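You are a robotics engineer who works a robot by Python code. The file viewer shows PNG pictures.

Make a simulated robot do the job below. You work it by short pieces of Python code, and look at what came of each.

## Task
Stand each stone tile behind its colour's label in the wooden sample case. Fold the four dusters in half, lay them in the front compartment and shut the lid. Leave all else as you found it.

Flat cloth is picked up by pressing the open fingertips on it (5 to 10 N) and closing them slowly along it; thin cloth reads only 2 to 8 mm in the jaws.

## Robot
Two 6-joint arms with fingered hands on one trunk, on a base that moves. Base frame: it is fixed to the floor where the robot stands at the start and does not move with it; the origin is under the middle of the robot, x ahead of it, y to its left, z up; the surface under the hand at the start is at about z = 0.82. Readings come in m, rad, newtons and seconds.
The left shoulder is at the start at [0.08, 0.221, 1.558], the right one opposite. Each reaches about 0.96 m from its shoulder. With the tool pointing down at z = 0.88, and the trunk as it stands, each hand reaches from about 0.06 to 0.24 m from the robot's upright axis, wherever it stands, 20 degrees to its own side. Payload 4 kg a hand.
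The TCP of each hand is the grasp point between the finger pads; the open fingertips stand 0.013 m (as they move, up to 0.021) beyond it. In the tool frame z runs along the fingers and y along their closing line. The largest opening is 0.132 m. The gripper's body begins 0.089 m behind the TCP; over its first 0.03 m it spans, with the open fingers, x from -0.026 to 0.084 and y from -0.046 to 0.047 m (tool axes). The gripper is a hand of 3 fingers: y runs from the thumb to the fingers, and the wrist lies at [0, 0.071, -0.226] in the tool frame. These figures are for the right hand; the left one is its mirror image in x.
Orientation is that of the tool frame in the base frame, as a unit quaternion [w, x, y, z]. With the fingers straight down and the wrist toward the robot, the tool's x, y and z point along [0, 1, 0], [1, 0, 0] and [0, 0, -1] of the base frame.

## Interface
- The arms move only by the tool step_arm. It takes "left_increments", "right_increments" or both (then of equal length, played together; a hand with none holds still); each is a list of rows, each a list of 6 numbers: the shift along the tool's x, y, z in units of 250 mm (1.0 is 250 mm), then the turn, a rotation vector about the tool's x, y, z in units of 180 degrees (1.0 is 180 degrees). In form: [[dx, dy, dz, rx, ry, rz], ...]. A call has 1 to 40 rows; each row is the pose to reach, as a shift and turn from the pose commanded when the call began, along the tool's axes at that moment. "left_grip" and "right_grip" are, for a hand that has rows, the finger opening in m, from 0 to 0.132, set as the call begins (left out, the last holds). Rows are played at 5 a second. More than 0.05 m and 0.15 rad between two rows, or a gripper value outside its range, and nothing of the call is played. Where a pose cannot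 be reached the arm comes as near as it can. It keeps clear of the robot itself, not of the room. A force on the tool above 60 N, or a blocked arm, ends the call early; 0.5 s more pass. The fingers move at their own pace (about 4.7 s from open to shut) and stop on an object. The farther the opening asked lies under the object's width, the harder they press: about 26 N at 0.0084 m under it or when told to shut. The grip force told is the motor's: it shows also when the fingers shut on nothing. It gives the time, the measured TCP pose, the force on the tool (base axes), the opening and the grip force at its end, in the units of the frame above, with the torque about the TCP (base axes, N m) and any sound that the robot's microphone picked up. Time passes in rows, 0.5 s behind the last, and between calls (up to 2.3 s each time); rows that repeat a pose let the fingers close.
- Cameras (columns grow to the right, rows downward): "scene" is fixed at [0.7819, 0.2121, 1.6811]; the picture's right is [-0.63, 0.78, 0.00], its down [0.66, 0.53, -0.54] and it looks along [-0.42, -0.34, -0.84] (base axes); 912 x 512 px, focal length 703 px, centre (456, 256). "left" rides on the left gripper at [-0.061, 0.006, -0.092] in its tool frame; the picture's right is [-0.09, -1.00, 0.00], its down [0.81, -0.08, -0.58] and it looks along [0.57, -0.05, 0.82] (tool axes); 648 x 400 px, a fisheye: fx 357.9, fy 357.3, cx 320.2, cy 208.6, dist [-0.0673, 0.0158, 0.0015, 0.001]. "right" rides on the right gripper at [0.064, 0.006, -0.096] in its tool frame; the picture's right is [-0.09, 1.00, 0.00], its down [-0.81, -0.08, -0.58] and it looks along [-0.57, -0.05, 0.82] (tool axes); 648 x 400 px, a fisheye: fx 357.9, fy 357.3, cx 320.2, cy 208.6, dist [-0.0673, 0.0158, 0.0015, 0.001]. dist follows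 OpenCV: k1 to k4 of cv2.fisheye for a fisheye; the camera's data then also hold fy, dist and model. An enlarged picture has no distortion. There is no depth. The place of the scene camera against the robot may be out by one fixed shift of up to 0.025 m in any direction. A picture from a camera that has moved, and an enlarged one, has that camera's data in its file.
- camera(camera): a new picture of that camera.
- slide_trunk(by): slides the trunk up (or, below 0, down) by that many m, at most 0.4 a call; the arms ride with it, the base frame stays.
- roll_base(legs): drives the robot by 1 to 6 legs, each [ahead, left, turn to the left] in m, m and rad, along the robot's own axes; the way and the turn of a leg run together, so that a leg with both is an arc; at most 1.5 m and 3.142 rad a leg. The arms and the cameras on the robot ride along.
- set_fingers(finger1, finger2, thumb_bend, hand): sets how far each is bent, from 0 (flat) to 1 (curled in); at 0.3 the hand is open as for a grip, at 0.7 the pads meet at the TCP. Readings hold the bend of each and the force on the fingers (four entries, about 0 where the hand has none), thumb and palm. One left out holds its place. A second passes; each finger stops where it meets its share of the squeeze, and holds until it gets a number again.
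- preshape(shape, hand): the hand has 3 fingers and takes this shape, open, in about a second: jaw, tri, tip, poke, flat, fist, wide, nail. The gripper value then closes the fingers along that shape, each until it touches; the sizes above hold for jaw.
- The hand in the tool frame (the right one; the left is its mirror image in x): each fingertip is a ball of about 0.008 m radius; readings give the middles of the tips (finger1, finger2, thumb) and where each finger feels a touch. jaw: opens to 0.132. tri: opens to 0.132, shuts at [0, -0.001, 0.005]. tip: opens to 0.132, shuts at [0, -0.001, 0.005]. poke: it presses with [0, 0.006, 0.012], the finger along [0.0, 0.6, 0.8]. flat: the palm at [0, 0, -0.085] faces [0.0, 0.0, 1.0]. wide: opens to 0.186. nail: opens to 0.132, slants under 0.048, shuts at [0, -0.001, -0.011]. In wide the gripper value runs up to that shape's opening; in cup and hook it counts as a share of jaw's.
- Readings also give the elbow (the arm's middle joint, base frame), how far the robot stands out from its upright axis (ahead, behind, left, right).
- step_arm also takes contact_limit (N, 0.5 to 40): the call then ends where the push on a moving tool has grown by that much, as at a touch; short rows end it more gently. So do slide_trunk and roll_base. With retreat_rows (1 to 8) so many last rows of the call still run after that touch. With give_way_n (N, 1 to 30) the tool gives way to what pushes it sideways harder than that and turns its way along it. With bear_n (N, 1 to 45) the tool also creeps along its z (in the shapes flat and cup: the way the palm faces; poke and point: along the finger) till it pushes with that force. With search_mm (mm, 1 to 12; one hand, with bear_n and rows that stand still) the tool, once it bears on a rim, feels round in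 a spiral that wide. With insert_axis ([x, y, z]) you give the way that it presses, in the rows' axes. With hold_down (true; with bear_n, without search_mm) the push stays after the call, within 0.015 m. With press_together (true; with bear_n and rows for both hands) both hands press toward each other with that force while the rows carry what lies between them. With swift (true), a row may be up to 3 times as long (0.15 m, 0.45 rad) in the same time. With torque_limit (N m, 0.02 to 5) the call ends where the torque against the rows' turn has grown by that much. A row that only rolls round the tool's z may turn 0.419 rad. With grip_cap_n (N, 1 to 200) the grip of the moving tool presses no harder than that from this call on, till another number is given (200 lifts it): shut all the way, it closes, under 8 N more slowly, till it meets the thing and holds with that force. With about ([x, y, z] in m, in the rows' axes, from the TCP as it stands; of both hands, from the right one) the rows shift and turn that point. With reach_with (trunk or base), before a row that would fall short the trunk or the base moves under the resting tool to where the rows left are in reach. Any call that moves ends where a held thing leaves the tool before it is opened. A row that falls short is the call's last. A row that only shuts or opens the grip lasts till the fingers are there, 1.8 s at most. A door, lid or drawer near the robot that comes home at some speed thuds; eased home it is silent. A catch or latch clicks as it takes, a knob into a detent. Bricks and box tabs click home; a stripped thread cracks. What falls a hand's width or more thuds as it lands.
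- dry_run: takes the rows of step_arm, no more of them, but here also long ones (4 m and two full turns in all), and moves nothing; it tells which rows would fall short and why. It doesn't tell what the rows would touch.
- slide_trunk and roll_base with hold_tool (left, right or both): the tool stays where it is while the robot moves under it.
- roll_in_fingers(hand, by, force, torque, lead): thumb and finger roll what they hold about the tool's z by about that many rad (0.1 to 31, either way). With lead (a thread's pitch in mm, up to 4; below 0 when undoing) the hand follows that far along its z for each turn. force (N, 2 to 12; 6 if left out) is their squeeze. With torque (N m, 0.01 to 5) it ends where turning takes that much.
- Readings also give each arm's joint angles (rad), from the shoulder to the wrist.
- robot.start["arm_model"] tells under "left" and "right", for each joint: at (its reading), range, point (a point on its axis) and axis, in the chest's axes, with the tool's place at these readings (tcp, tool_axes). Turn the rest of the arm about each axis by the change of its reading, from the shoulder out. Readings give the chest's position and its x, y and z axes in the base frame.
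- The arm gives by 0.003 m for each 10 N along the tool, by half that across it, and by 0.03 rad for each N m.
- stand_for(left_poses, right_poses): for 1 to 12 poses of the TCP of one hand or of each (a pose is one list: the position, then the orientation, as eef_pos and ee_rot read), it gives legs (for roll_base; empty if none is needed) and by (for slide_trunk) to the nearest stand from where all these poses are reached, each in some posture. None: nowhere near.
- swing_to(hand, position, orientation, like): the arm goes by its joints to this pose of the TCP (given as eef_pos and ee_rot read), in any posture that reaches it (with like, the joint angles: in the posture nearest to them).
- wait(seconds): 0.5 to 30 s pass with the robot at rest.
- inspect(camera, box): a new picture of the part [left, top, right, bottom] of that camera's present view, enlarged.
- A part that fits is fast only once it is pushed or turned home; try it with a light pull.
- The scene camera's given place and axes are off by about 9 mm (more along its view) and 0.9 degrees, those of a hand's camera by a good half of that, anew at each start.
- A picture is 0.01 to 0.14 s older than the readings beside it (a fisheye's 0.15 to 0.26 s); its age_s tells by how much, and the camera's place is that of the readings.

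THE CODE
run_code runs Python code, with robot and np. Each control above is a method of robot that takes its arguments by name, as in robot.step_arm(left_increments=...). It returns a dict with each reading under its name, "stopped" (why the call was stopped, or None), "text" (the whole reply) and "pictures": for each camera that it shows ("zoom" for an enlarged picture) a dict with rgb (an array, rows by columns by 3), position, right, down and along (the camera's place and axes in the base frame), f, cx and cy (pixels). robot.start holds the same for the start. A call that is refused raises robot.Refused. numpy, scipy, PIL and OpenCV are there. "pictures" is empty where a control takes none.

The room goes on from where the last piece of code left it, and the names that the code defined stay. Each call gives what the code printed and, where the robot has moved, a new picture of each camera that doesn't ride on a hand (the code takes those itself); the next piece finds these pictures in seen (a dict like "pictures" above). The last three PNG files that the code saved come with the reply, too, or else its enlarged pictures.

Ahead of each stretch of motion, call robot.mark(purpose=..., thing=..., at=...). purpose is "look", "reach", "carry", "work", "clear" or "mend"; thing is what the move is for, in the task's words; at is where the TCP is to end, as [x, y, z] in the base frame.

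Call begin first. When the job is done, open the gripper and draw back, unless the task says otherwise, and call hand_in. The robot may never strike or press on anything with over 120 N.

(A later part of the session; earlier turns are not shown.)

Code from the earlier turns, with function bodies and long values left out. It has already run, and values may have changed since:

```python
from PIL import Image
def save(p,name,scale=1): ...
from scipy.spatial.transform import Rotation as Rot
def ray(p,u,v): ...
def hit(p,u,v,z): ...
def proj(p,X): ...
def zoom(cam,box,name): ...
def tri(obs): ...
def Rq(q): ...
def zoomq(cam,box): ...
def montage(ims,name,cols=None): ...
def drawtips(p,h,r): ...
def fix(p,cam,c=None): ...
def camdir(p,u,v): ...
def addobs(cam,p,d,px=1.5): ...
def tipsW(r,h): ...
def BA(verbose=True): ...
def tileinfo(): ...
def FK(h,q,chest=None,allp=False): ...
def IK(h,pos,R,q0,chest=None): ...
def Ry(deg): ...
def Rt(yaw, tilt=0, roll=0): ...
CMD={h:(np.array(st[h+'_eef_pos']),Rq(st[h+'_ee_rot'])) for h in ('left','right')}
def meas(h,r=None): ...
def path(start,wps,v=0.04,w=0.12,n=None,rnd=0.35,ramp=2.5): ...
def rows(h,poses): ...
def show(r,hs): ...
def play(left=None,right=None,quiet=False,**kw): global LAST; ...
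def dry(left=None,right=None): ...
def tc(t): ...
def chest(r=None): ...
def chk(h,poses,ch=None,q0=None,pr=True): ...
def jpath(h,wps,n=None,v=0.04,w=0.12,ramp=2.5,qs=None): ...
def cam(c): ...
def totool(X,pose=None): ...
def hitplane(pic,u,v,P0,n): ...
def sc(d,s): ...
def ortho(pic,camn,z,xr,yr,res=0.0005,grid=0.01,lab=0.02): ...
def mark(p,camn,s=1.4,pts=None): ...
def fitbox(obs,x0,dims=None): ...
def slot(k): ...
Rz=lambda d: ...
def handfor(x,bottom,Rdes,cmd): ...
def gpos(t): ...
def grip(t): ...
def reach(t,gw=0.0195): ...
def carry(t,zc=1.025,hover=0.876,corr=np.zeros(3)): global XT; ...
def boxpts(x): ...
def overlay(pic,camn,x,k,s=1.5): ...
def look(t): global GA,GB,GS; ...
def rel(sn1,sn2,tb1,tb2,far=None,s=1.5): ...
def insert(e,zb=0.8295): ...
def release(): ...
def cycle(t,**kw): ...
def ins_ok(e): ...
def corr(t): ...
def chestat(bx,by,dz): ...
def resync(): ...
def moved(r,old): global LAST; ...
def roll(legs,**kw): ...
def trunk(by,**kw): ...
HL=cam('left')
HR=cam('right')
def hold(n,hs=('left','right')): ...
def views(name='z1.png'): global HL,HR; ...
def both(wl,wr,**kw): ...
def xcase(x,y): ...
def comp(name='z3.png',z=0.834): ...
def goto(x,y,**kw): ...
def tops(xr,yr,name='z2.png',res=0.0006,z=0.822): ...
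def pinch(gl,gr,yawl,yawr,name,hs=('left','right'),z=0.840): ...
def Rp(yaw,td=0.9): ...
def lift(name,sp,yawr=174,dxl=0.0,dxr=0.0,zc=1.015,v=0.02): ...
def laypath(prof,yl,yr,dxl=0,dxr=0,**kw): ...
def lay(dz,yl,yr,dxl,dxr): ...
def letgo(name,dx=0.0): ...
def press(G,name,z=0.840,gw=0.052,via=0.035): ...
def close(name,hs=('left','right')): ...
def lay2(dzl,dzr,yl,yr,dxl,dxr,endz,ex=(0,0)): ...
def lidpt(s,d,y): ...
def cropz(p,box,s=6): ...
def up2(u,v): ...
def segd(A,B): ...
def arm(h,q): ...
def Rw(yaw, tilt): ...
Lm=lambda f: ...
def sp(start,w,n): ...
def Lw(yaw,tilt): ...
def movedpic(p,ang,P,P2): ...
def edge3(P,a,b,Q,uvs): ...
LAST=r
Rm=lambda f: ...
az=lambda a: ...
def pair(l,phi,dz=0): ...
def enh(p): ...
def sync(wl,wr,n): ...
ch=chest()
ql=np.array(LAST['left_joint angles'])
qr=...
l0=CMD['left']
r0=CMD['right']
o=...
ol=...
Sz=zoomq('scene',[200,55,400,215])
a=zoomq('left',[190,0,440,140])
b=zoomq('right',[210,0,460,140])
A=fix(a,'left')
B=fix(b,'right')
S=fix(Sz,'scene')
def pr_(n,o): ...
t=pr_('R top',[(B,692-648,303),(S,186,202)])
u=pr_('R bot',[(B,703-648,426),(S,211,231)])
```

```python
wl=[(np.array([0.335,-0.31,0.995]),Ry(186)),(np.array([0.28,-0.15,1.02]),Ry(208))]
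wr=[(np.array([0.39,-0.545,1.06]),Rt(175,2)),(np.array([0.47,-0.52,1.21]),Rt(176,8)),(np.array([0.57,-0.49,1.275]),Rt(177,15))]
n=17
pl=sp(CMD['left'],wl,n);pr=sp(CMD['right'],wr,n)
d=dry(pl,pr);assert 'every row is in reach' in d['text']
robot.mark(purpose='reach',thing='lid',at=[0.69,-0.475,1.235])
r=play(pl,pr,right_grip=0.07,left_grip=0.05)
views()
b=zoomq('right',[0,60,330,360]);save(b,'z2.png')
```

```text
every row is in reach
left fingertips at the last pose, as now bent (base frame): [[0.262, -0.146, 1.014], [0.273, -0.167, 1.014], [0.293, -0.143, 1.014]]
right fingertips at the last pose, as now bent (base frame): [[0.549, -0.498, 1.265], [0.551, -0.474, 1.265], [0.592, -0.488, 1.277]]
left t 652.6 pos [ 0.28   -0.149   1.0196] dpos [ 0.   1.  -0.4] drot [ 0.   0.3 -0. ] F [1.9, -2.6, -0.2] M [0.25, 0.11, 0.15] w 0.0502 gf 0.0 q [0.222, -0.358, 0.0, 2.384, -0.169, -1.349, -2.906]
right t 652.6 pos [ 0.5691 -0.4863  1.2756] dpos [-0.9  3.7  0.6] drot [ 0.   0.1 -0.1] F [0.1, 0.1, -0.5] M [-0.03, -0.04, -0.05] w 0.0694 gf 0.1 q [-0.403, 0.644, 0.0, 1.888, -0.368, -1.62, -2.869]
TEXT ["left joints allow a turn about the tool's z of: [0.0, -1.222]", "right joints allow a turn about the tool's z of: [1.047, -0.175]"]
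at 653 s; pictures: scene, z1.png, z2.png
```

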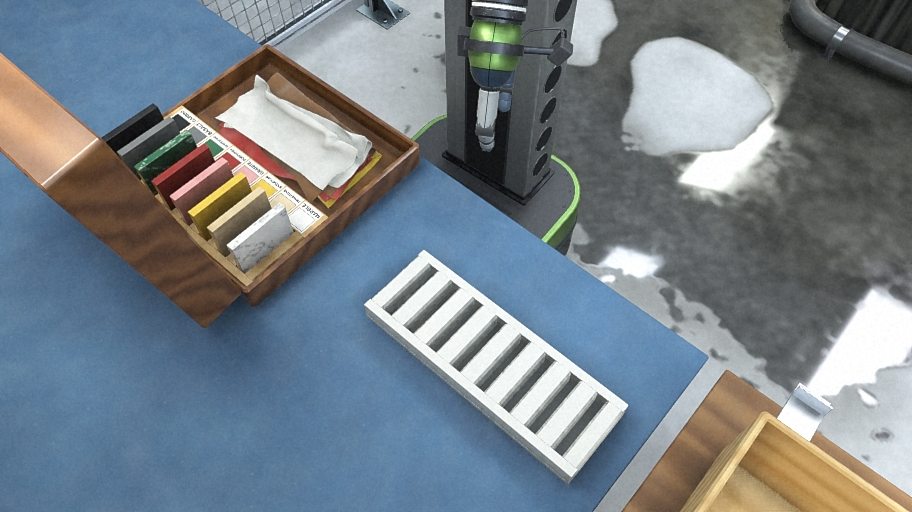

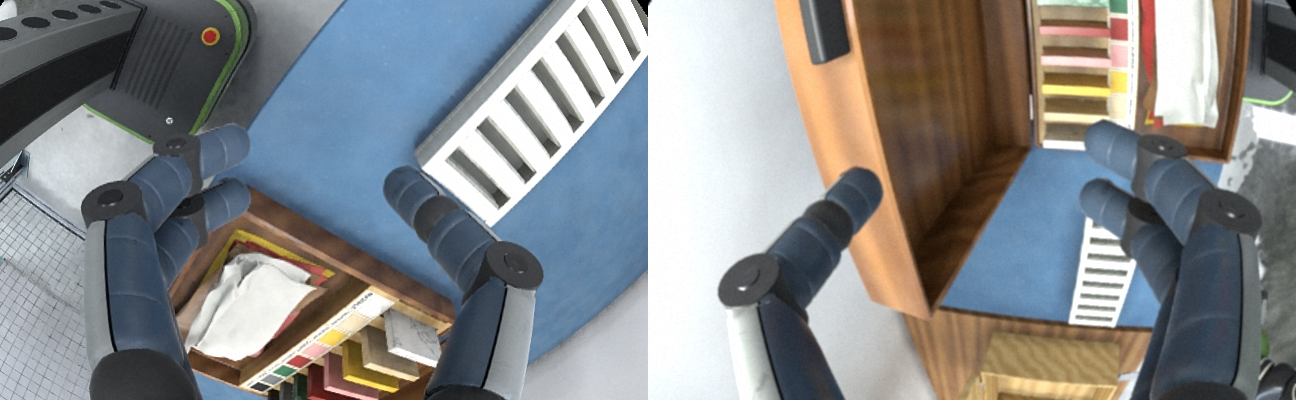

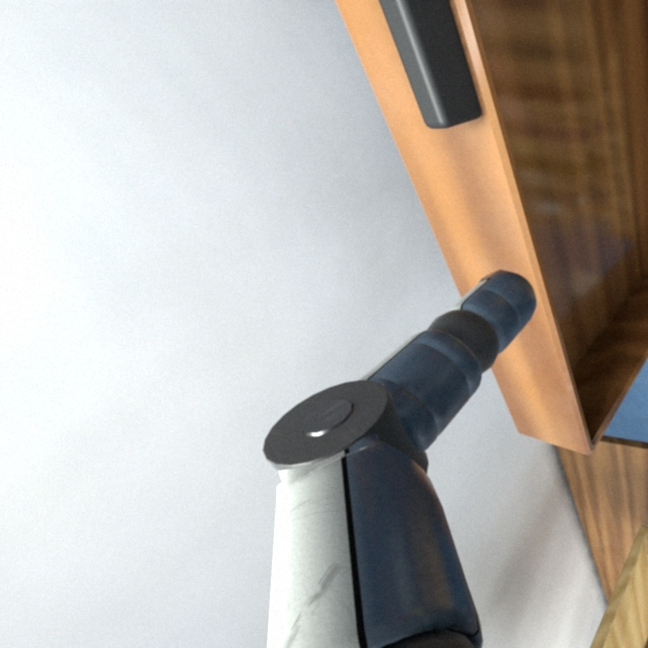

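```python
b=zoomq('right',[120,0,250,100]);b3=zoomq('right',[200,240,320,340]);montage([b,b3],'z2.png')
b4=zoomq('right',[340,0,430,170]);save(b4,'z3.png')
print(b['position'],b['along'])
```

```text
[ 0.5351 -0.5495  1.3665] [ 0.2933  0.5688 -0.7684]
at 653 s; pictures: z2.png, z3.png
```

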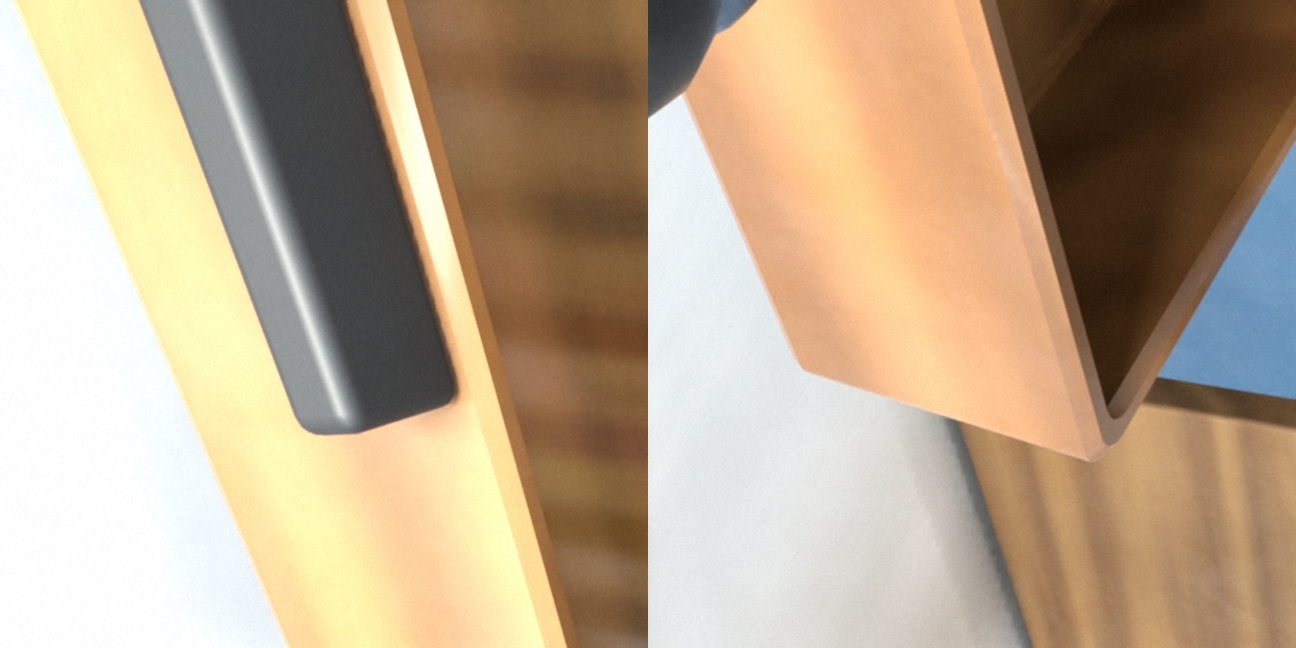

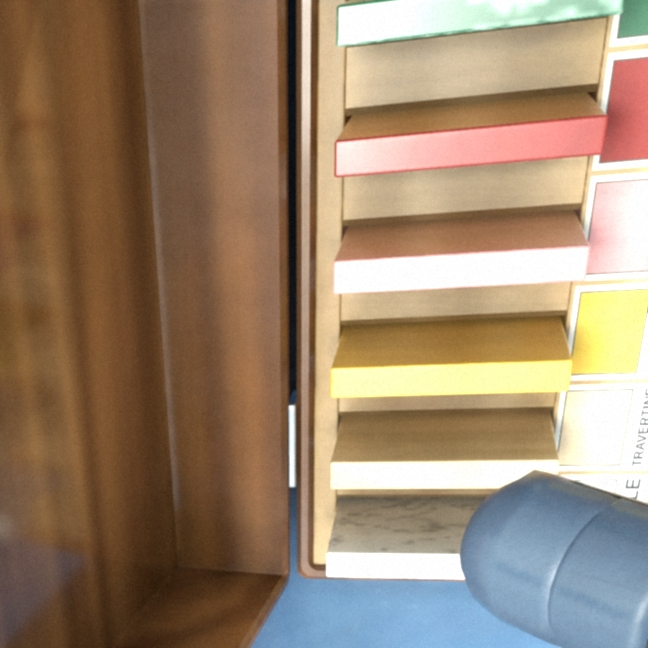

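```python
Z=zoomq('scene',[20,115,130,205]);save(Z,'z1.png')
Zh=zoomq('scene',[190,255,290,335]);save(Zh,'z2.png')
```

```text
at 653 s; pictures: z1.png, z2.png
```

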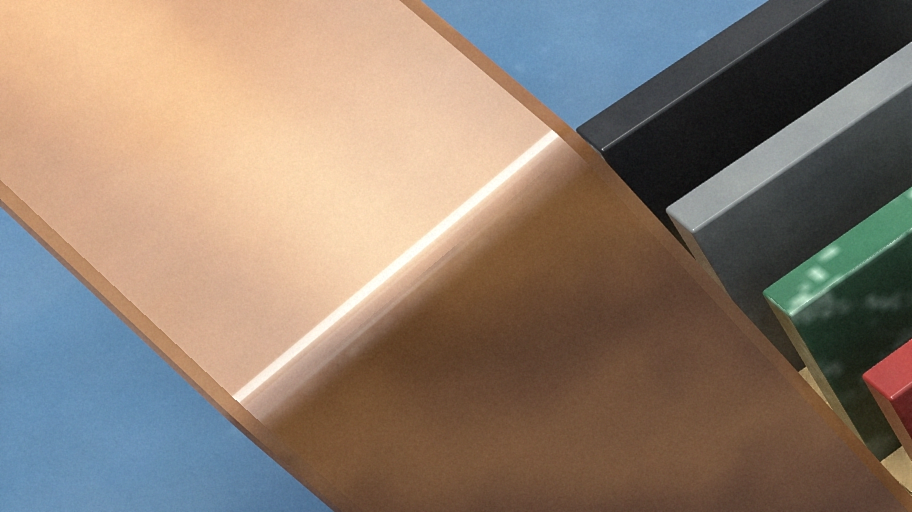

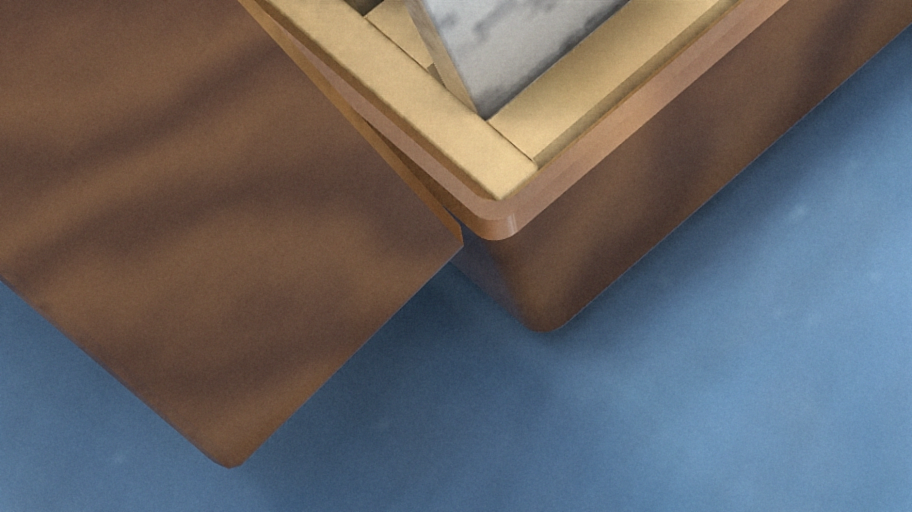

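```python
S=fix(Z,'scene');B3=fix(b3,'right');B=fix(b,'right');B4=fix(b4,'right');Sh=fix(Zh,'scene')
P1,e1=tri([(S,570,145),(B3,1091-648,460)]);P2,e2=tri([(S,250,414),(B3,803-648,370)])
print(P1,e1,P2,e2)
ey=np.array([np.sin(np.radians(2.1)),np.cos(np.radians(2.1)),0]);ex=np.array([ey[1],-ey[0],0])
dv=P2-P1;print('lid angle from top wall',90+np.degrees(np.arctan2(-dv[2],dv@ex)),np.linalg.norm(dv))
# hinge knuckle
for z in (0.874,0.878):
    print('knuckle',hitplane(B4,292,405,[0,0,z],np.array([0,0,1.])).round(4),hitplane(B4,292,487,[0,0,z],np.array([0,0,1.])).round(4),'lid bottom rim',hitplane(B4,288,575,[0,0,z],np.array([0,0,1.])).round(4),'case back',hitplane(B4,298,560,[0,0,z],np.array([0,0,1.])).round(4))
print('lid bottom corner',tri([(B4,287,575),(Sh,463,238)]),'case back corner',tri([(B4,301,576),(Sh,497,238)]))
for ang in (98,100):
    a_=np.radians(ang-90);es=ex*np.sin(a_)+np.array([0,0,np.cos(a_)]);ed=ex*np.cos(a_)-np.array([0,0,np.sin(a_)])
    loc=lambda X: np.array([(X-P1)@es,(X-P1)@ed,(X-P1)@ey]).round(4)
    base=hitplane(B,457,400,P1,es);base2=hitplane(B,352,0,P1,es)
    print(ang,'tab base near',base.round(4),loc(base),loc(base2),'rim edge',loc(hitplane(B,470,395,P1,es)),loc(hitplane(B,540,645,P1,es)),'outer',loc(hitplane(B,288,645,P1,es)),loc(hitplane(B,18,0,P1,es)))
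    top=hitplane(B,350,432,base,ed);top2=hitplane(B,205,0,base,ed);print('  tab top near',loc(top),loc(top2))
    far=hitplane(B,297,420,top,es);far2=hitplane(B,140,0,top,es);print('  tab top far',loc(far),loc(far2))
```

```text
[ 0.6589573  -0.30274013  1.20705284] [0.6, 0.6] [ 0.71964558 -0.30475279  1.19844049] [0.1, 0.1]
lid angle from top wall 98.07265416445404 0.0613293658720433
knuckle [ 0.6039 -0.3889  0.874 ] [ 0.6054 -0.3498  0.874 ] lid bottom rim [ 0.6091 -0.3036  0.874 ] case back [ 0.6039 -0.3117  0.874 ]
knuckle [ 0.6034 -0.3902  0.878 ] [ 0.6049 -0.3514  0.878 ] lid bottom rim [ 0.6086 -0.3055  0.878 ] case back [ 0.6034 -0.3136  0.878 ]
lid bottom corner (array([ 0.60986739, -0.30305798,  0.87288614]), [0.1, 0.1]) case back corner (array([ 0.60396657, -0.30033825,  0.86836046]), [0.6, 0.6])
98 tab base near [ 0.6543 -0.5285  1.2065] [ 0.      0.0037 -0.2258] [-0.      0.0015 -0.2715] rim edge [-0.      0.0009 -0.2263] [-0.      0.0014 -0.1882] outer [ 0.      0.0619 -0.1857] [ 0.      0.0615 -0.2795]
  tab top near [ 0.0218  0.0037 -0.226 ] [ 0.0209  0.0037 -0.2711]
  tab top far [ 0.0218  0.0127 -0.2277] [ 0.0218  0.0127 -0.2723]
100 tab base near [ 0.6544 -0.5285  1.2064] [ 0.      0.0038 -0.2257] [ 0.      0.0016 -0.2715] rim edge [-0.      0.001  -0.2263] [-0.      0.0015 -0.1882] outer [ 0.      0.065  -0.1847] [ 0.      0.0645 -0.2799]
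  tab top near [ 0.0211  0.0038 -0.2258] [ 0.0202  0.0038 -0.2712]
  tab top far [ 0.0211  0.0132 -0.2276] [ 0.0211  0.0133 -0.2725]
at 653 s; pictures: none, as the robot has not moved
```

```python
a_=np.radians(8.07);es=ex*np.sin(a_)+np.array([0,0,np.cos(a_)]);ed=ex*np.cos(a_)-np.array([0,0,np.sin(a_)])
HG=np.array([0.6068,-0.303,0.8725])
def tabpose(th,rel,yo=-0.260,s=0.0135,d=0.008,hg=None,lean=0):
    """th: degrees shut from open; rel: tool lean against the lid's radial; pinch centre s from the wall, d from the rim"""
    hg=HG if hg is None else hg
    C=P1+es*s+ed*d+ey*yo
    Q=Rot.from_rotvec(-np.radians(th)*ey).as_matrix()
    C=hg+Q@(C-hg)
    R=Rot.from_rotvec(-np.radians(th-8.07+rel)*ey).as_matrix()@Rw(177.9,lean)
    return C-R@np.array([0,0,0.005]),R
print(tabpose(0,12)[0],tabpose(98,-15)[0])
ch0=chest()
for dx in (0,-0.06,-0.10):
  for dz in (0,-0.08):
    ch=(ch0[0]+[dx,0,dz],ch0[1]);q=np.array(LAST['right_joint angles']);print('dx',dx,'dz',dz)
    for th in np.linspace(0,98,8):
        p,R=tabpose(th,12-27*th/98);q,e=IK('right',p,R,q,ch);w=arm('right',q)
        print('  ',round(th),q.round(2),round(e,4),w[1].round(2),w[2].round(2))
ch=ch0
pre=tabpose(0,12,s=0.05)
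P=[pre,tabpose(0,12)]+[tabpose(th,12-27*th/98) for th in np.linspace(0,98,21)[1:]]
d=dry(right=P)
```

```text
[ 0.65889683 -0.56291264  1.22428434] [ 0.24072391 -0.54757894  0.88686131]
dx 0 dz 0
   0 [-0.19  0.81  0.    1.43 -0.16 -1.48 -2.96] 0.0 [ 0.29 -0.62  1.26] [ 0.57 -0.56  1.44]
   14 [-0.25  0.53  0.    1.92 -0.24 -1.53 -2.95] 0.0 [ 0.21 -0.62  1.19] [ 0.45 -0.56  1.43]
   28 [-0.35  0.23  0.    2.27 -0.36 -1.42 -2.91] 0.0 [ 0.11 -0.63  1.14] [ 0.33 -0.55  1.39]
   42 [-0.51 -0.14  0.    2.46 -0.59 -1.14 -2.7 ] 0.0 [-0.02 -0.68  1.12] [ 0.22 -0.55  1.32]
   56 [-0.76 -0.49  0.    2.42 -1.13 -0.91 -2.13] 0.0 [-0.11 -0.77  1.15] [ 0.13 -0.54  1.23]
   70 [-1.09 -0.63  0.    2.18 -1.67 -1.14 -1.51] 0.0 [-0.09 -0.85  1.17] [ 0.06 -0.54  1.13]
   84 [-1.38 -0.57  0.    1.79 -1.86 -1.53 -1.19] 0.0 [-0.04 -0.84  1.16] [ 0.02 -0.54  1.  ]
   98 [-1.5  -0.36  0.    1.21 -1.92 -1.83 -0.9 ] 0.0 [-0.01 -0.77  1.13] [ 0.   -0.54  0.88]
dx 0 dz -0.08
   0 [-0.19  0.94  0.    1.43 -0.16 -1.62 -2.98] 0.0 [ 0.31 -0.61  1.22] [ 0.57 -0.56  1.44]
   14 [-0.25  0.69  0.    1.93 -0.24 -1.7  -3.  ] 0.0 [ 0.26 -0.61  1.15] [ 0.45 -0.56  1.43]
   28 [-0.35  0.43  0.    2.31 -0.35 -1.65 -2.99] 0.0 [ 0.17 -0.61  1.09] [ 0.33 -0.55  1.39]
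   42 [-0.51  0.06  0.    2.57 -0.54 -1.4  -2.88] 0.0 [ 0.05 -0.65  1.04] [ 0.22 -0.55  1.32]
   56 [-0.77 -0.37  0.    2.59 -1.   -1.07 -2.41] 0.0061 [-0.08 -0.75  1.05] [ 0.13 -0.54  1.23]
   70 [-1.09 -0.63  0.    2.42 -1.56 -1.13 -1.77] 0.0 [-0.09 -0.85  1.09] [ 0.06 -0.54  1.13]
   84 [-1.38 -0.64  0.    2.07 -1.85 -1.47 -1.39] 0.0 [-0.04 -0.87  1.09] [ 0.02 -0.54  1.  ]
   98 [-1.5  -0.51  0.    1.6  -1.97 -1.74 -1.12] 0.0 [-0.01 -0.82  1.07] [ 0.   -0.54  0.88]
dx -0.06 dz 0
   0 [-0.17  0.97  0.    1.1  -0.15 -1.32 -2.95] 0.0 [ 0.26 -0.62  1.31] [ 0.57 -0.56  1.44]
   14 [-0.22  0.65  0.    1.69 -0.22 -1.42 -2.95] 0.0 [ 0.18 -0.62  1.22] [ 0.45 -0.56  1.43]
   28 [-0.3   0.34  0.    2.08 -0.32 -1.35 -2.91] 0.0 [ 0.09 -0.63  1.15] [ 0.33 -0.55  1.39]
   42 [-0.41 -0.    0.    2.31 -0.5  -1.1  -2.76] 0.0 [-0.03 -0.66  1.12] [ 0.22 -0.55  1.32]
   56 [-0.58 -0.34  0.    2.33 -0.95 -0.8  -2.29] 0.0 [-0.14 -0.73  1.13] [ 0.13 -0.54  1.23]
   70 [-0.8  -0.53  0.    2.13 -1.65 -0.85 -1.54] 0.0 [-0.17 -0.79  1.15] [ 0.06 -0.54  1.13]
   84 [-1.01 -0.51  0.    1.76 -2.01 -1.19 -1.09] 0.0 [-0.14 -0.8   1.15] [ 0.02 -0.54  1.  ]
   98 [-1.1  -0.32  0.    1.19 -2.17 -1.55 -0.77] 0.0 [-0.1  -0.75  1.13] [ 0.   -0.54  0.88]
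dx -0.06 dz -0.08
   0 [-0.17  1.09  0.    1.11 -0.15 -1.45 -2.96] 0.0 [ 0.28 -0.61  1.27] [ 0.57 -0.56  1.44]
   14 [-0.22  0.79  0.    1.71 -0.21 -1.58 -2.98] 0.0 [ 0.22 -0.61  1.18] [ 0.45 -0.56  1.43]
   28 [-0.3   0.51  0.    2.13 -0.31 -1.55 -2.98] 0.0 [ 0.14 -0.61  1.11] [ 0.33 -0.55  1.39]
   42 [-0.41  0.17  0.    2.41 -0.45 -1.34 -2.9 ] 0.0 [ 0.03 -0.63  1.05] [ 0.22 -0.55  1.32]
   56 [-0.58 -0.23  0.    2.5  -0.78 -0.98 -2.57] 0.0 [-0.1  -0.7   1.04] [ 0.13 -0.54  1.23]
   70 [-0.8  -0.52  0.    2.36 -1.44 -0.85 -1.86] 0.0 [-0.17 -0.79  1.07] [ 0.06 -0.54  1.13]
   84 [-1.   -0.58  0.    2.04 -1.92 -1.1  -1.31] 0.0 [-0.16 -0.82  1.08] [ 0.02 -0.54  1.  ]
   98 [-1.1  -0.47  0.    1.58 -2.15 -1.42 -0.97] 0.0 [-0.13 -0.8   1.06] [ 0.   -0.54  0.88]
dx -0.1 dz 0
   0 [-0.16  1.11  0.    0.8  -0.15 -1.17 -2.93] 0.0 [ 0.24 -0.62  1.36] [ 0.57 -0.56  1.44]
   14 [-0.21  0.73  0.    1.53 -0.21 -1.34 -2.94] 0.0 [ 0.17 -0.62  1.24] [ 0.45 -0.56  1.43]
   28 [-0.27  0.42  0.    1.95 -0.3  -1.29 -2.91] 0.0 [ 0.08 -0.62  1.17] [ 0.33 -0.55  1.39]
   42 [-0.37  0.09  0.    2.2  -0.46 -1.07 -2.79] 0.0 [-0.04 -0.65  1.12] [ 0.22 -0.55  1.32]
   56 [-0.5  -0.24  0.    2.25 -0.85 -0.75 -2.38] 0.0 [-0.15 -0.7   1.12] [ 0.13 -0.54  1.23]
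   70 [-0.67 -0.45  0.    2.08 -1.62 -0.71 -1.58] 0.0 [-0.2  -0.76  1.14] [ 0.06 -0.54  1.13]
   84 [-0.82 -0.45  0.    1.73 -2.09 -1.02 -1.03] 0.0 [-0.19 -0.77  1.14] [ 0.02 -0.54  1.  ]
   98 [-0.89 -0.27  0.    1.16 -2.31 -1.42 -0.68] 0.0 [-0.15 -0.73  1.12] [ 0.   -0.54  0.88]
dx -0.1 dz -0.08
   0 [-0.16  1.23  0.    0.81 -0.15 -1.29 -2.95] 0.0 [ 0.26 -0.61  1.32] [ 0.57 -0.56  1.44]
   14 [-0.21  0.87  0.    1.54 -0.2  -1.48 -2.97] 0.0 [ 0.2  -0.61  1.2 ] [ 0.45 -0.56  1.43]
   28 [-0.27  0.58  0.    1.99 -0.28 -1.48 -2.97] 0.0 [ 0.12 -0.61  1.12] [ 0.33 -0.55  1.39]
   42 [-0.37  0.25  0.    2.3  -0.41 -1.29 -2.9 ] 0.0 [ 0.02 -0.63  1.06] [ 0.22 -0.55  1.32]
   56 [-0.5  -0.13  0.    2.41 -0.69 -0.95 -2.64] 0.0 [-0.11 -0.68  1.04] [ 0.13 -0.54  1.23]
   70 [-0.67 -0.43  0.    2.31 -1.34 -0.73 -1.94] 0.0 [-0.2  -0.75  1.06] [ 0.06 -0.54  1.13]
   84 [-0.82 -0.52  0.    2.01 -1.96 -0.92 -1.26] 0.0 [-0.21 -0.79  1.07] [ 0.02 -0.54  1.  ]
   98 [-0.89 -0.42  0.    1.55 -2.26 -1.26 -0.87] 0.0 [-0.18 -0.77  1.06] [ 0.   -0.54  0.88]
every row is in reach
right fingertips at the last pose, as now bent (base frame): [[0.234, -0.557, 0.844], [0.234, -0.533, 0.844], [0.255, -0.546, 0.928]]
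at 653 s; pictures: scene
```

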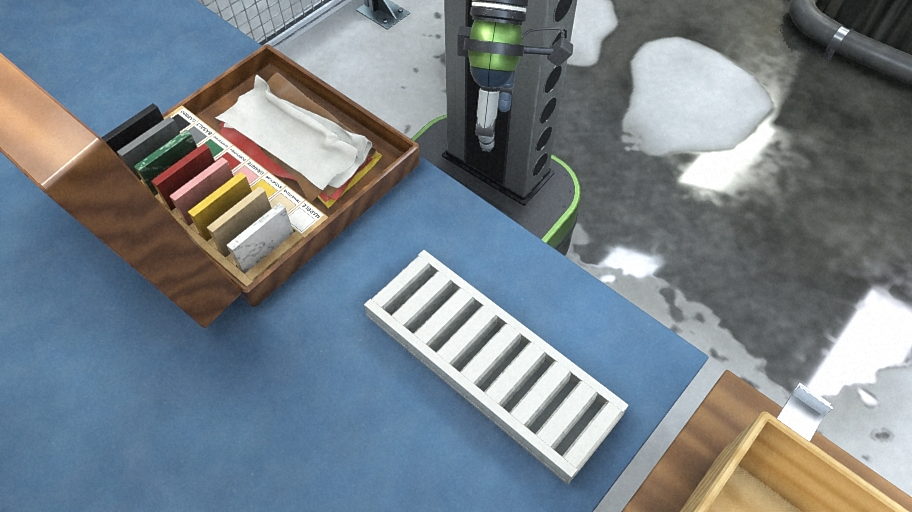

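```python
pre=tabpose(0,10,s=0.048,yo=-0.262)
r0=CMD['right']
pr=sp(r0,[((r0[0]+pre[0])/2+[0.005,-0.005,0.012],Rt(177.5,9)),pre],7)
d=dry(right=pr);assert 'every row is in reach' in d['text']
robot.mark(purpose='reach',thing='lid',at=[float(v) for v in tabpose(0,10)[0]])
r=play(right=pr,right_grip=0.045)
HR=cam('right');save(HR,'z1.png',1.5)
b=zoomq('right',[220,0,440,220]);save(b,'z2.png')
```

```text
every row is in reach
right fingertips at the last pose, as now bent (base frame): [[0.62, -0.573, 1.252], [0.621, -0.549, 1.252], [0.707, -0.564, 1.257]]
right t 654.5 pos [ 0.6625 -0.5627  1.2591] dpos [-1.3  2.4  0.6] drot [-0.1  0.1  0.2] F [-1.5, -0.1, 0.6] M [0.0, -0.22, 0.0] w 0.0437 gf 0.1 q [-0.188, 0.883, 0.0, 1.412, -0.155, -1.578, -2.969]
TEXT ["right joints allow a turn about the tool's z of: [1.396, 0.0]"]
at 654 s; pictures: scene, z1.png, z2.png
```

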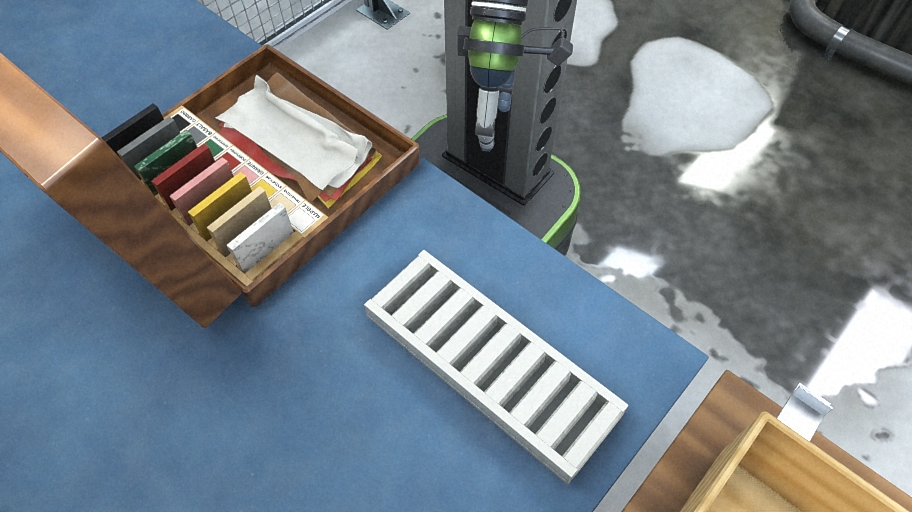

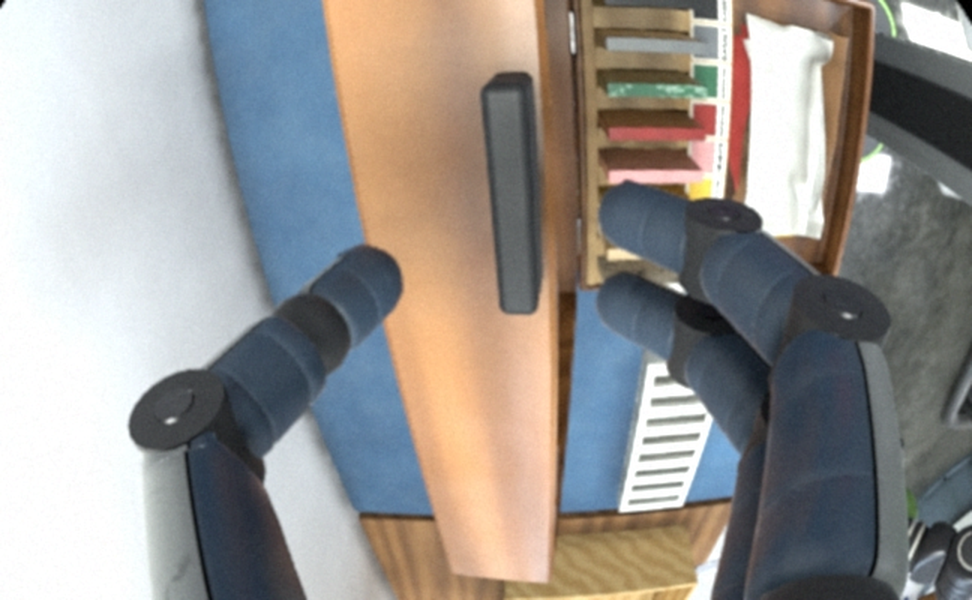

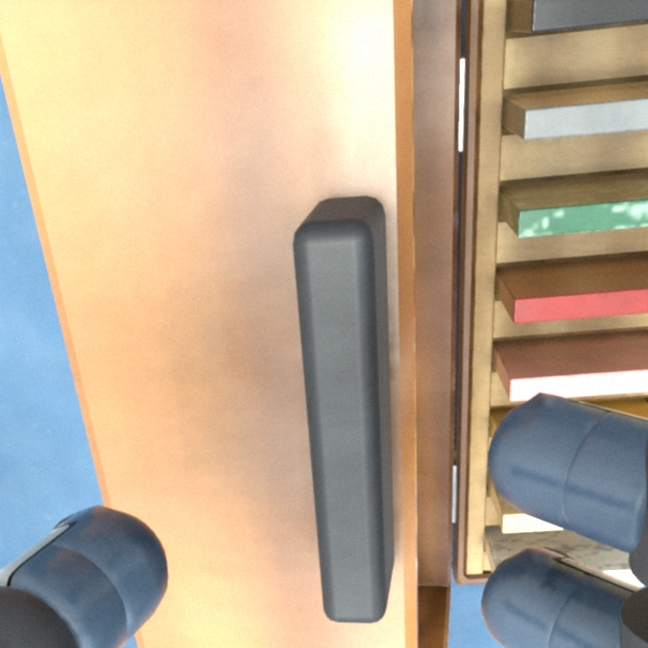

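```python
Bn=fix(b,'right')
loc=lambda X: np.array([(X-P1)@es,(X-P1)@ed,(X-P1)@ey]).round(4)
X,e=tri([(B,345,432),(Bn,378,621)]);print('left end near-top',X.round(4),loc(X),e)
X,e=tri([(B,305,428),(Bn,330,620)]);print('left end far-top',X.round(4),loc(X),e)
top=P1+es*0.021
for uv in [(294,240),(372,232),(324,612),(384,612),(335,222)]: print(uv,loc(hitplane(Bn,*uv,top,es)))
for uv in [(380,198),(322,199),(396,200),(412,200),(408,600),(5,50),(140,640)]: print('base',uv,loc(hitplane(Bn,*uv,P1,es)))
for uv in [(461,60),(461,150),(454,468),(454,520)]: print('knuckle',hitplane(Bn,*uv,[0,0,0.874],np.array([0,0,1.])).round(4))
print('knuckle tri',tri([(B4,292,405),(Bn,454,468)]),tri([(B4,292,487),(Bn,454,520)]))
```

```text
left end near-top [ 0.6575 -0.5296  1.2278] [ 0.0215  0.0038 -0.2268] [1.0, 1.0]
left end far-top [ 0.6661 -0.5299  1.2256] [ 0.0205  0.0128 -0.2268] [0.4, 0.4]
(294, 240) [ 0.021   0.0134 -0.2947]
(372, 232) [ 0.021   0.0021 -0.2952]
(324, 612) [ 0.021   0.0135 -0.2293]
(384, 612) [ 0.021   0.0023 -0.2297]
(335, 222) [ 0.021   0.0073 -0.2967]
base (380, 198) [ 0.     0.003 -0.296]
base (322, 199) [-0.      0.0124 -0.2964]
base (396, 200) [-0.      0.0004 -0.2956]
base (412, 200) [-0.     -0.0021 -0.2954]
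base (408, 600) [ 0.     -0.0006 -0.2183]
base (5, 50) [-0.      0.0612 -0.3207]
base (140, 640) [-0.      0.0619 -0.205 ]
knuckle [ 0.5974 -0.5981  0.874 ]
knuckle [ 0.5979 -0.5604  0.874 ]
knuckle [ 0.6044 -0.3887  0.874 ]
knuckle [ 0.6051 -0.3527  0.874 ]
knuckle tri (array([ 0.60421034, -0.38837462,  0.87286638]), [0.2, 0.2]) (array([ 0.60524701, -0.34930403,  0.86999073]), [1.2, 1.2])
at 654 s; pictures: none, as the robot has not moved
```

```python
HG=np.array([0.607,-0.303,0.872])
g=tabpose(0,10,yo=-0.262,s=0.0135)
r0=play(right=path(CMD['right'],[g],v=0.012),right_grip=0.03)
r=play(right=[CMD['right']]*3,right_grip=0.0,grip_cap_n=14)
print(r['right_fingertips'],r['right_finger forces'],[loc(t) for t in tipsW(r,'right')])
print([k for k in r if 'touch' in k or 'sound' in k])
HR=cam('right');save(HR,'z1.png',1.5)
b=zoomq('right',[220,40,440,260]);save(b,'z2.png')
```

```text
right t 656.3 pos [ 0.658  -0.5619  1.2252] dpos [-1.   3.   0.9] drot [ 0.  -0.   0.2] F [0.6, -0.7, 0.7] M [0.13, 0.08, 0.03] w 0.0311 gf 0.0 q [-0.19, 0.819, 0.0, 1.426, -0.157, -1.527, -2.958]
TEXT ["right joints allow a turn about the tool's z of: [1.396, 0.0]"]
right t 658.2 pos [ 0.6572 -0.5625  1.225 ] dpos [-1.8  2.4  0.7] drot [-0.   0.2  0.2] F [-0.9, -0.9, 0.4] M [0.15, 0.17, 0.07] w 0.0097 gf 13.5 q [-0.19, 0.819, 0.0, 1.426, -0.155, -1.529, -2.96]
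TEXT ["right joints allow a turn about the tool's z of: [1.396, 0.0]"]
[[0.0118, 0.0108, 0.0056], [-0.0121, 0.0106, 0.0048], [-0.0003, -0.0127, 0.0028]] [5.4, 7.7, 0.0, 0.1, 11.7, 0.0] [array([ 0.0115, -0.0045, -0.2715]), array([ 0.0123, -0.0045, -0.2476]), array([ 0.0183,  0.0182, -0.2593])]
['right_touch']
at 658 s; pictures: scene, z1.png, z2.png
```

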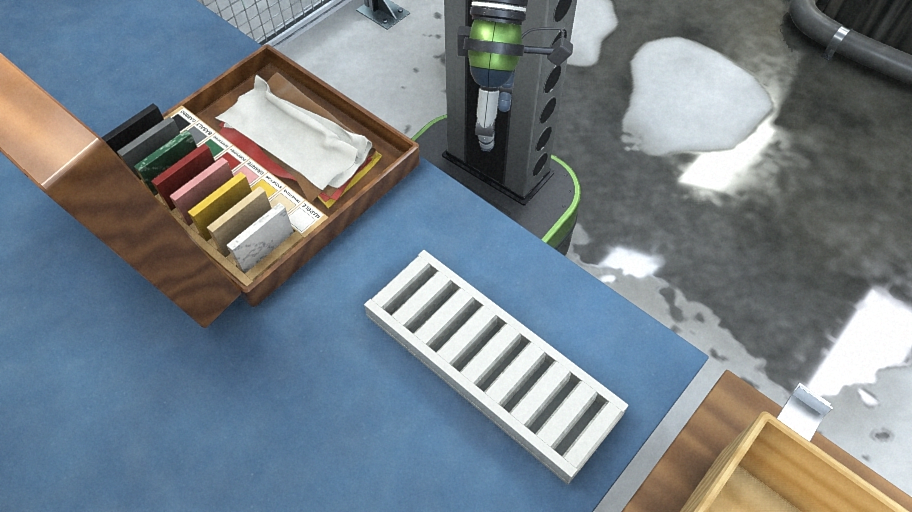

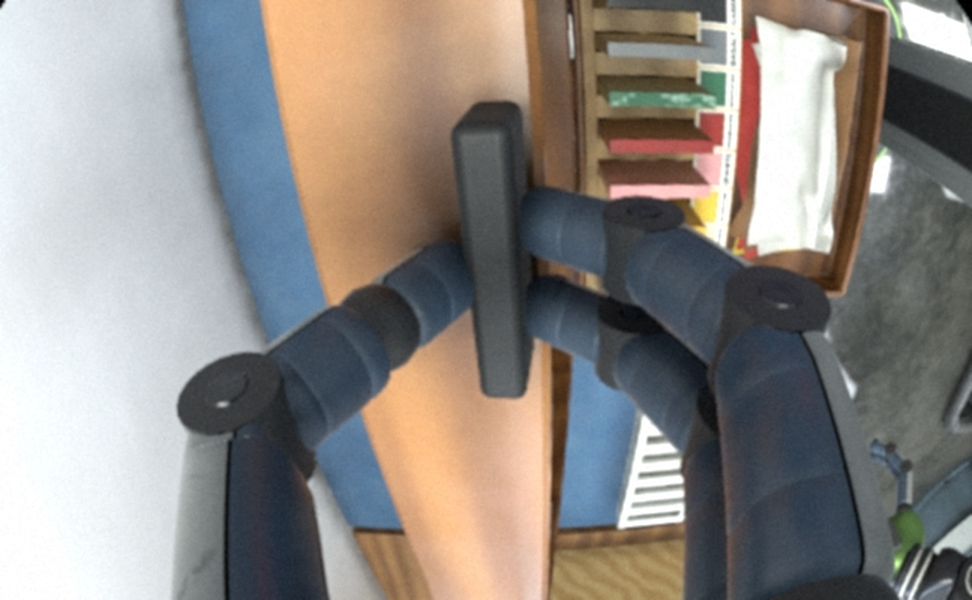

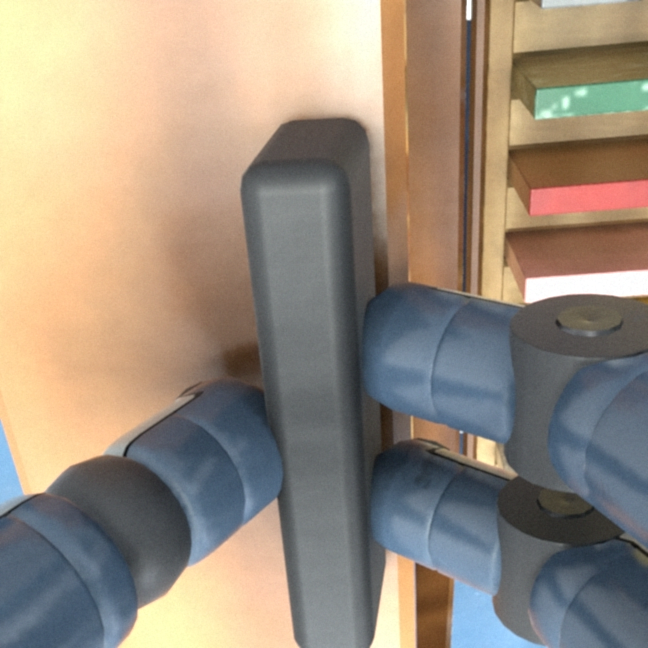

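```python
def rel(th): return 10-23*min(1,(th/98))**0.8
def arc(t0,t1,n,ramp=2.5,s=0.013):
    k=np.arange(n)+.5;v=np.minimum(1,np.minimum(k,n-k)/ramp);f=np.cumsum(v)/v.sum()
    return [tabpose(t0+(t1-t0)*a,rel(t0+(t1-t0)*a),yo=-0.262,s=s) for a in f]
pr=arc(0,48,15)
d=dry(right=pr);assert 'every row is in reach' in d['text']
robot.mark(purpose='work',thing='lid',at=[float(v) for v in tabpose(98,-13,yo=-0.262)[0]])
r=play(right=pr)
def lidloc(X,th):
    Q=Rot.from_rotvec(np.radians(th)*ey).as_matrix();return loc(HG+Q@(X-HG))
def lidF(r,th):
    Q=Rot.from_rotvec(np.radians(th)*ey).as_matrix();F=Q@np.array(r['right_force']);return np.round([F@es,F@ed,F@ey],1)
print(r['right_finger forces'],[lidloc(t,48) for t in tipsW(r,'right')],'F(s,d,y)',lidF(r,48))
HR=cam('right');b=zoomq('right',[220,40,440,260]);montage([HR,b],'z1.png')
```

```text
every row is in reach
right fingertips at the last pose, as now bent (base frame): [[0.371, -0.564, 1.143], [0.372, -0.54, 1.143], [0.39, -0.552, 1.159]]
right t 661.7 pos [ 0.3772 -0.5519  1.1542] dpos [-1.   2.7  0.3] drot [ 0. -0. -0.] F [3.0, 2.4, -1.7] M [-0.09, 0.36, -0.14] w 0.0095 gf 13.7 q [-0.606, -0.295, 0.0, 2.485, -0.75, -1.045, -2.534]
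TEXT ["right joints allow a turn about the tool's z of: [1.396, -0.349]"]
[5.9, 7.1, 0.1, 0.1, 11.5, 0.1] [array([ 0.0145, -0.0045, -0.271 ]), array([ 0.0135, -0.0037, -0.2473]), array([ 0.0154,  0.0197, -0.2583])] F(s,d,y) [-3.2  1.1  2.5]
at 662 s; pictures: scene, z1.png
```

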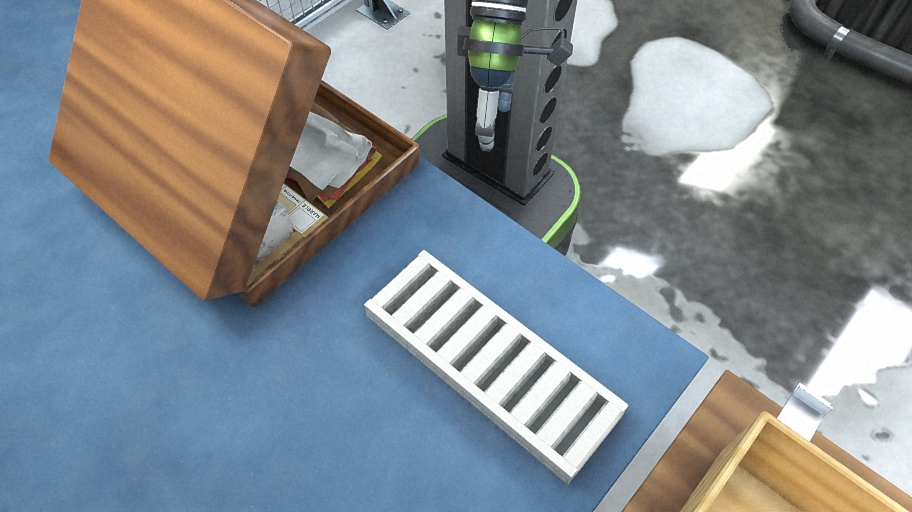

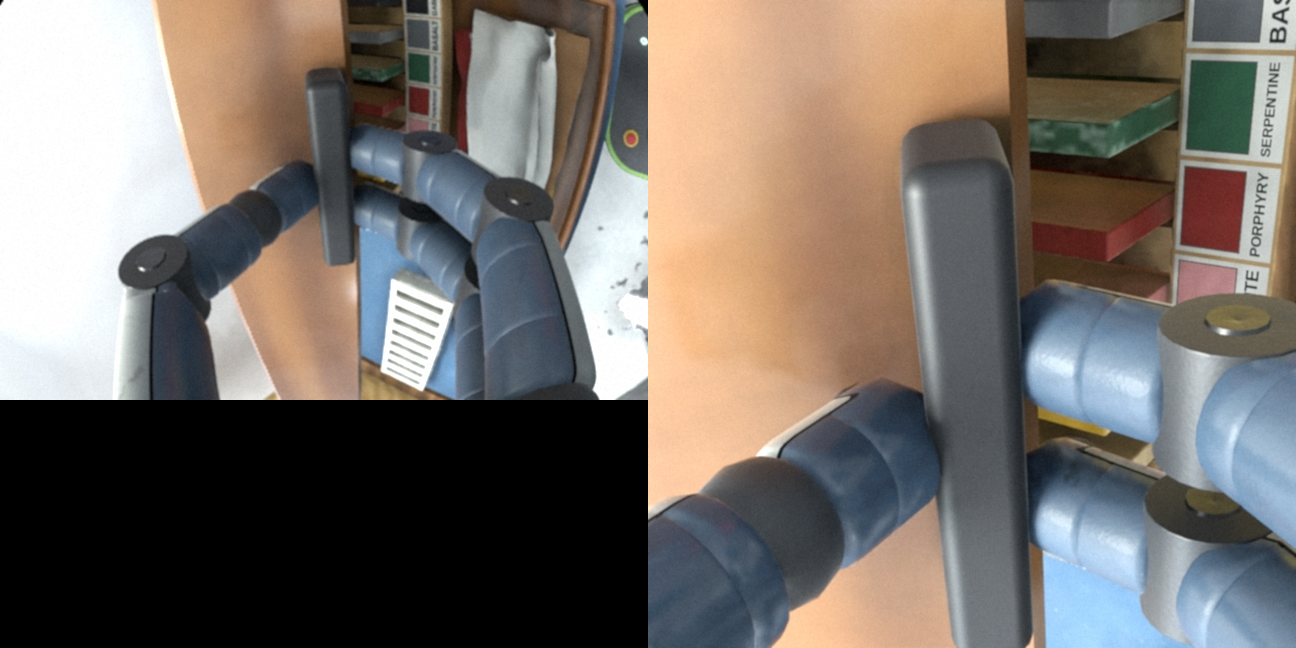

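```python
pr=arc(48,90,14,s=0.012)
d=dry(right=pr);assert 'every row is in reach' in d['text']
r=play(right=pr)
print(r['right_finger forces'],[lidloc(t,90) for t in tipsW(r,'right')],'F(s,d,y)',lidF(r,90))
HR=cam('right');b=zoomq('right',[220,40,440,260]);montage([HR,b],'z1.png')
save(zoomq('scene',[200,100,460,330]),'z2.png')
```

```text
every row is in reach
right fingertips at the last pose, as now bent (base frame): [[0.247, -0.56, 0.922], [0.249, -0.536, 0.923], [0.253, -0.548, 0.945]]
right t 665.0 pos [ 0.2448 -0.5469  0.936 ] dpos [-2.4  2.9  0.8] drot [-0.3 -0.   0.2] F [-0.4, 4.8, -1.1] M [-0.08, 0.26, -0.41] w 0.0092 gf 14.0 q [-1.487, -0.487, 0.0, 1.546, -1.908, -1.707, -1.079]
TEXT ["right joints allow a turn about the tool's z of: [0.698, -1.571]"]
[7.7, 8.3, 0.0, 0.1, 12.4, 0.0] [array([ 0.0169, -0.0032, -0.2709]), array([ 0.0164, -0.0035, -0.247 ]), array([ 0.0142,  0.0208, -0.2581])] F(s,d,y) [ 0.4 -1.2  4.8]
at 665 s; pictures: scene, z1.png, z2.png
```

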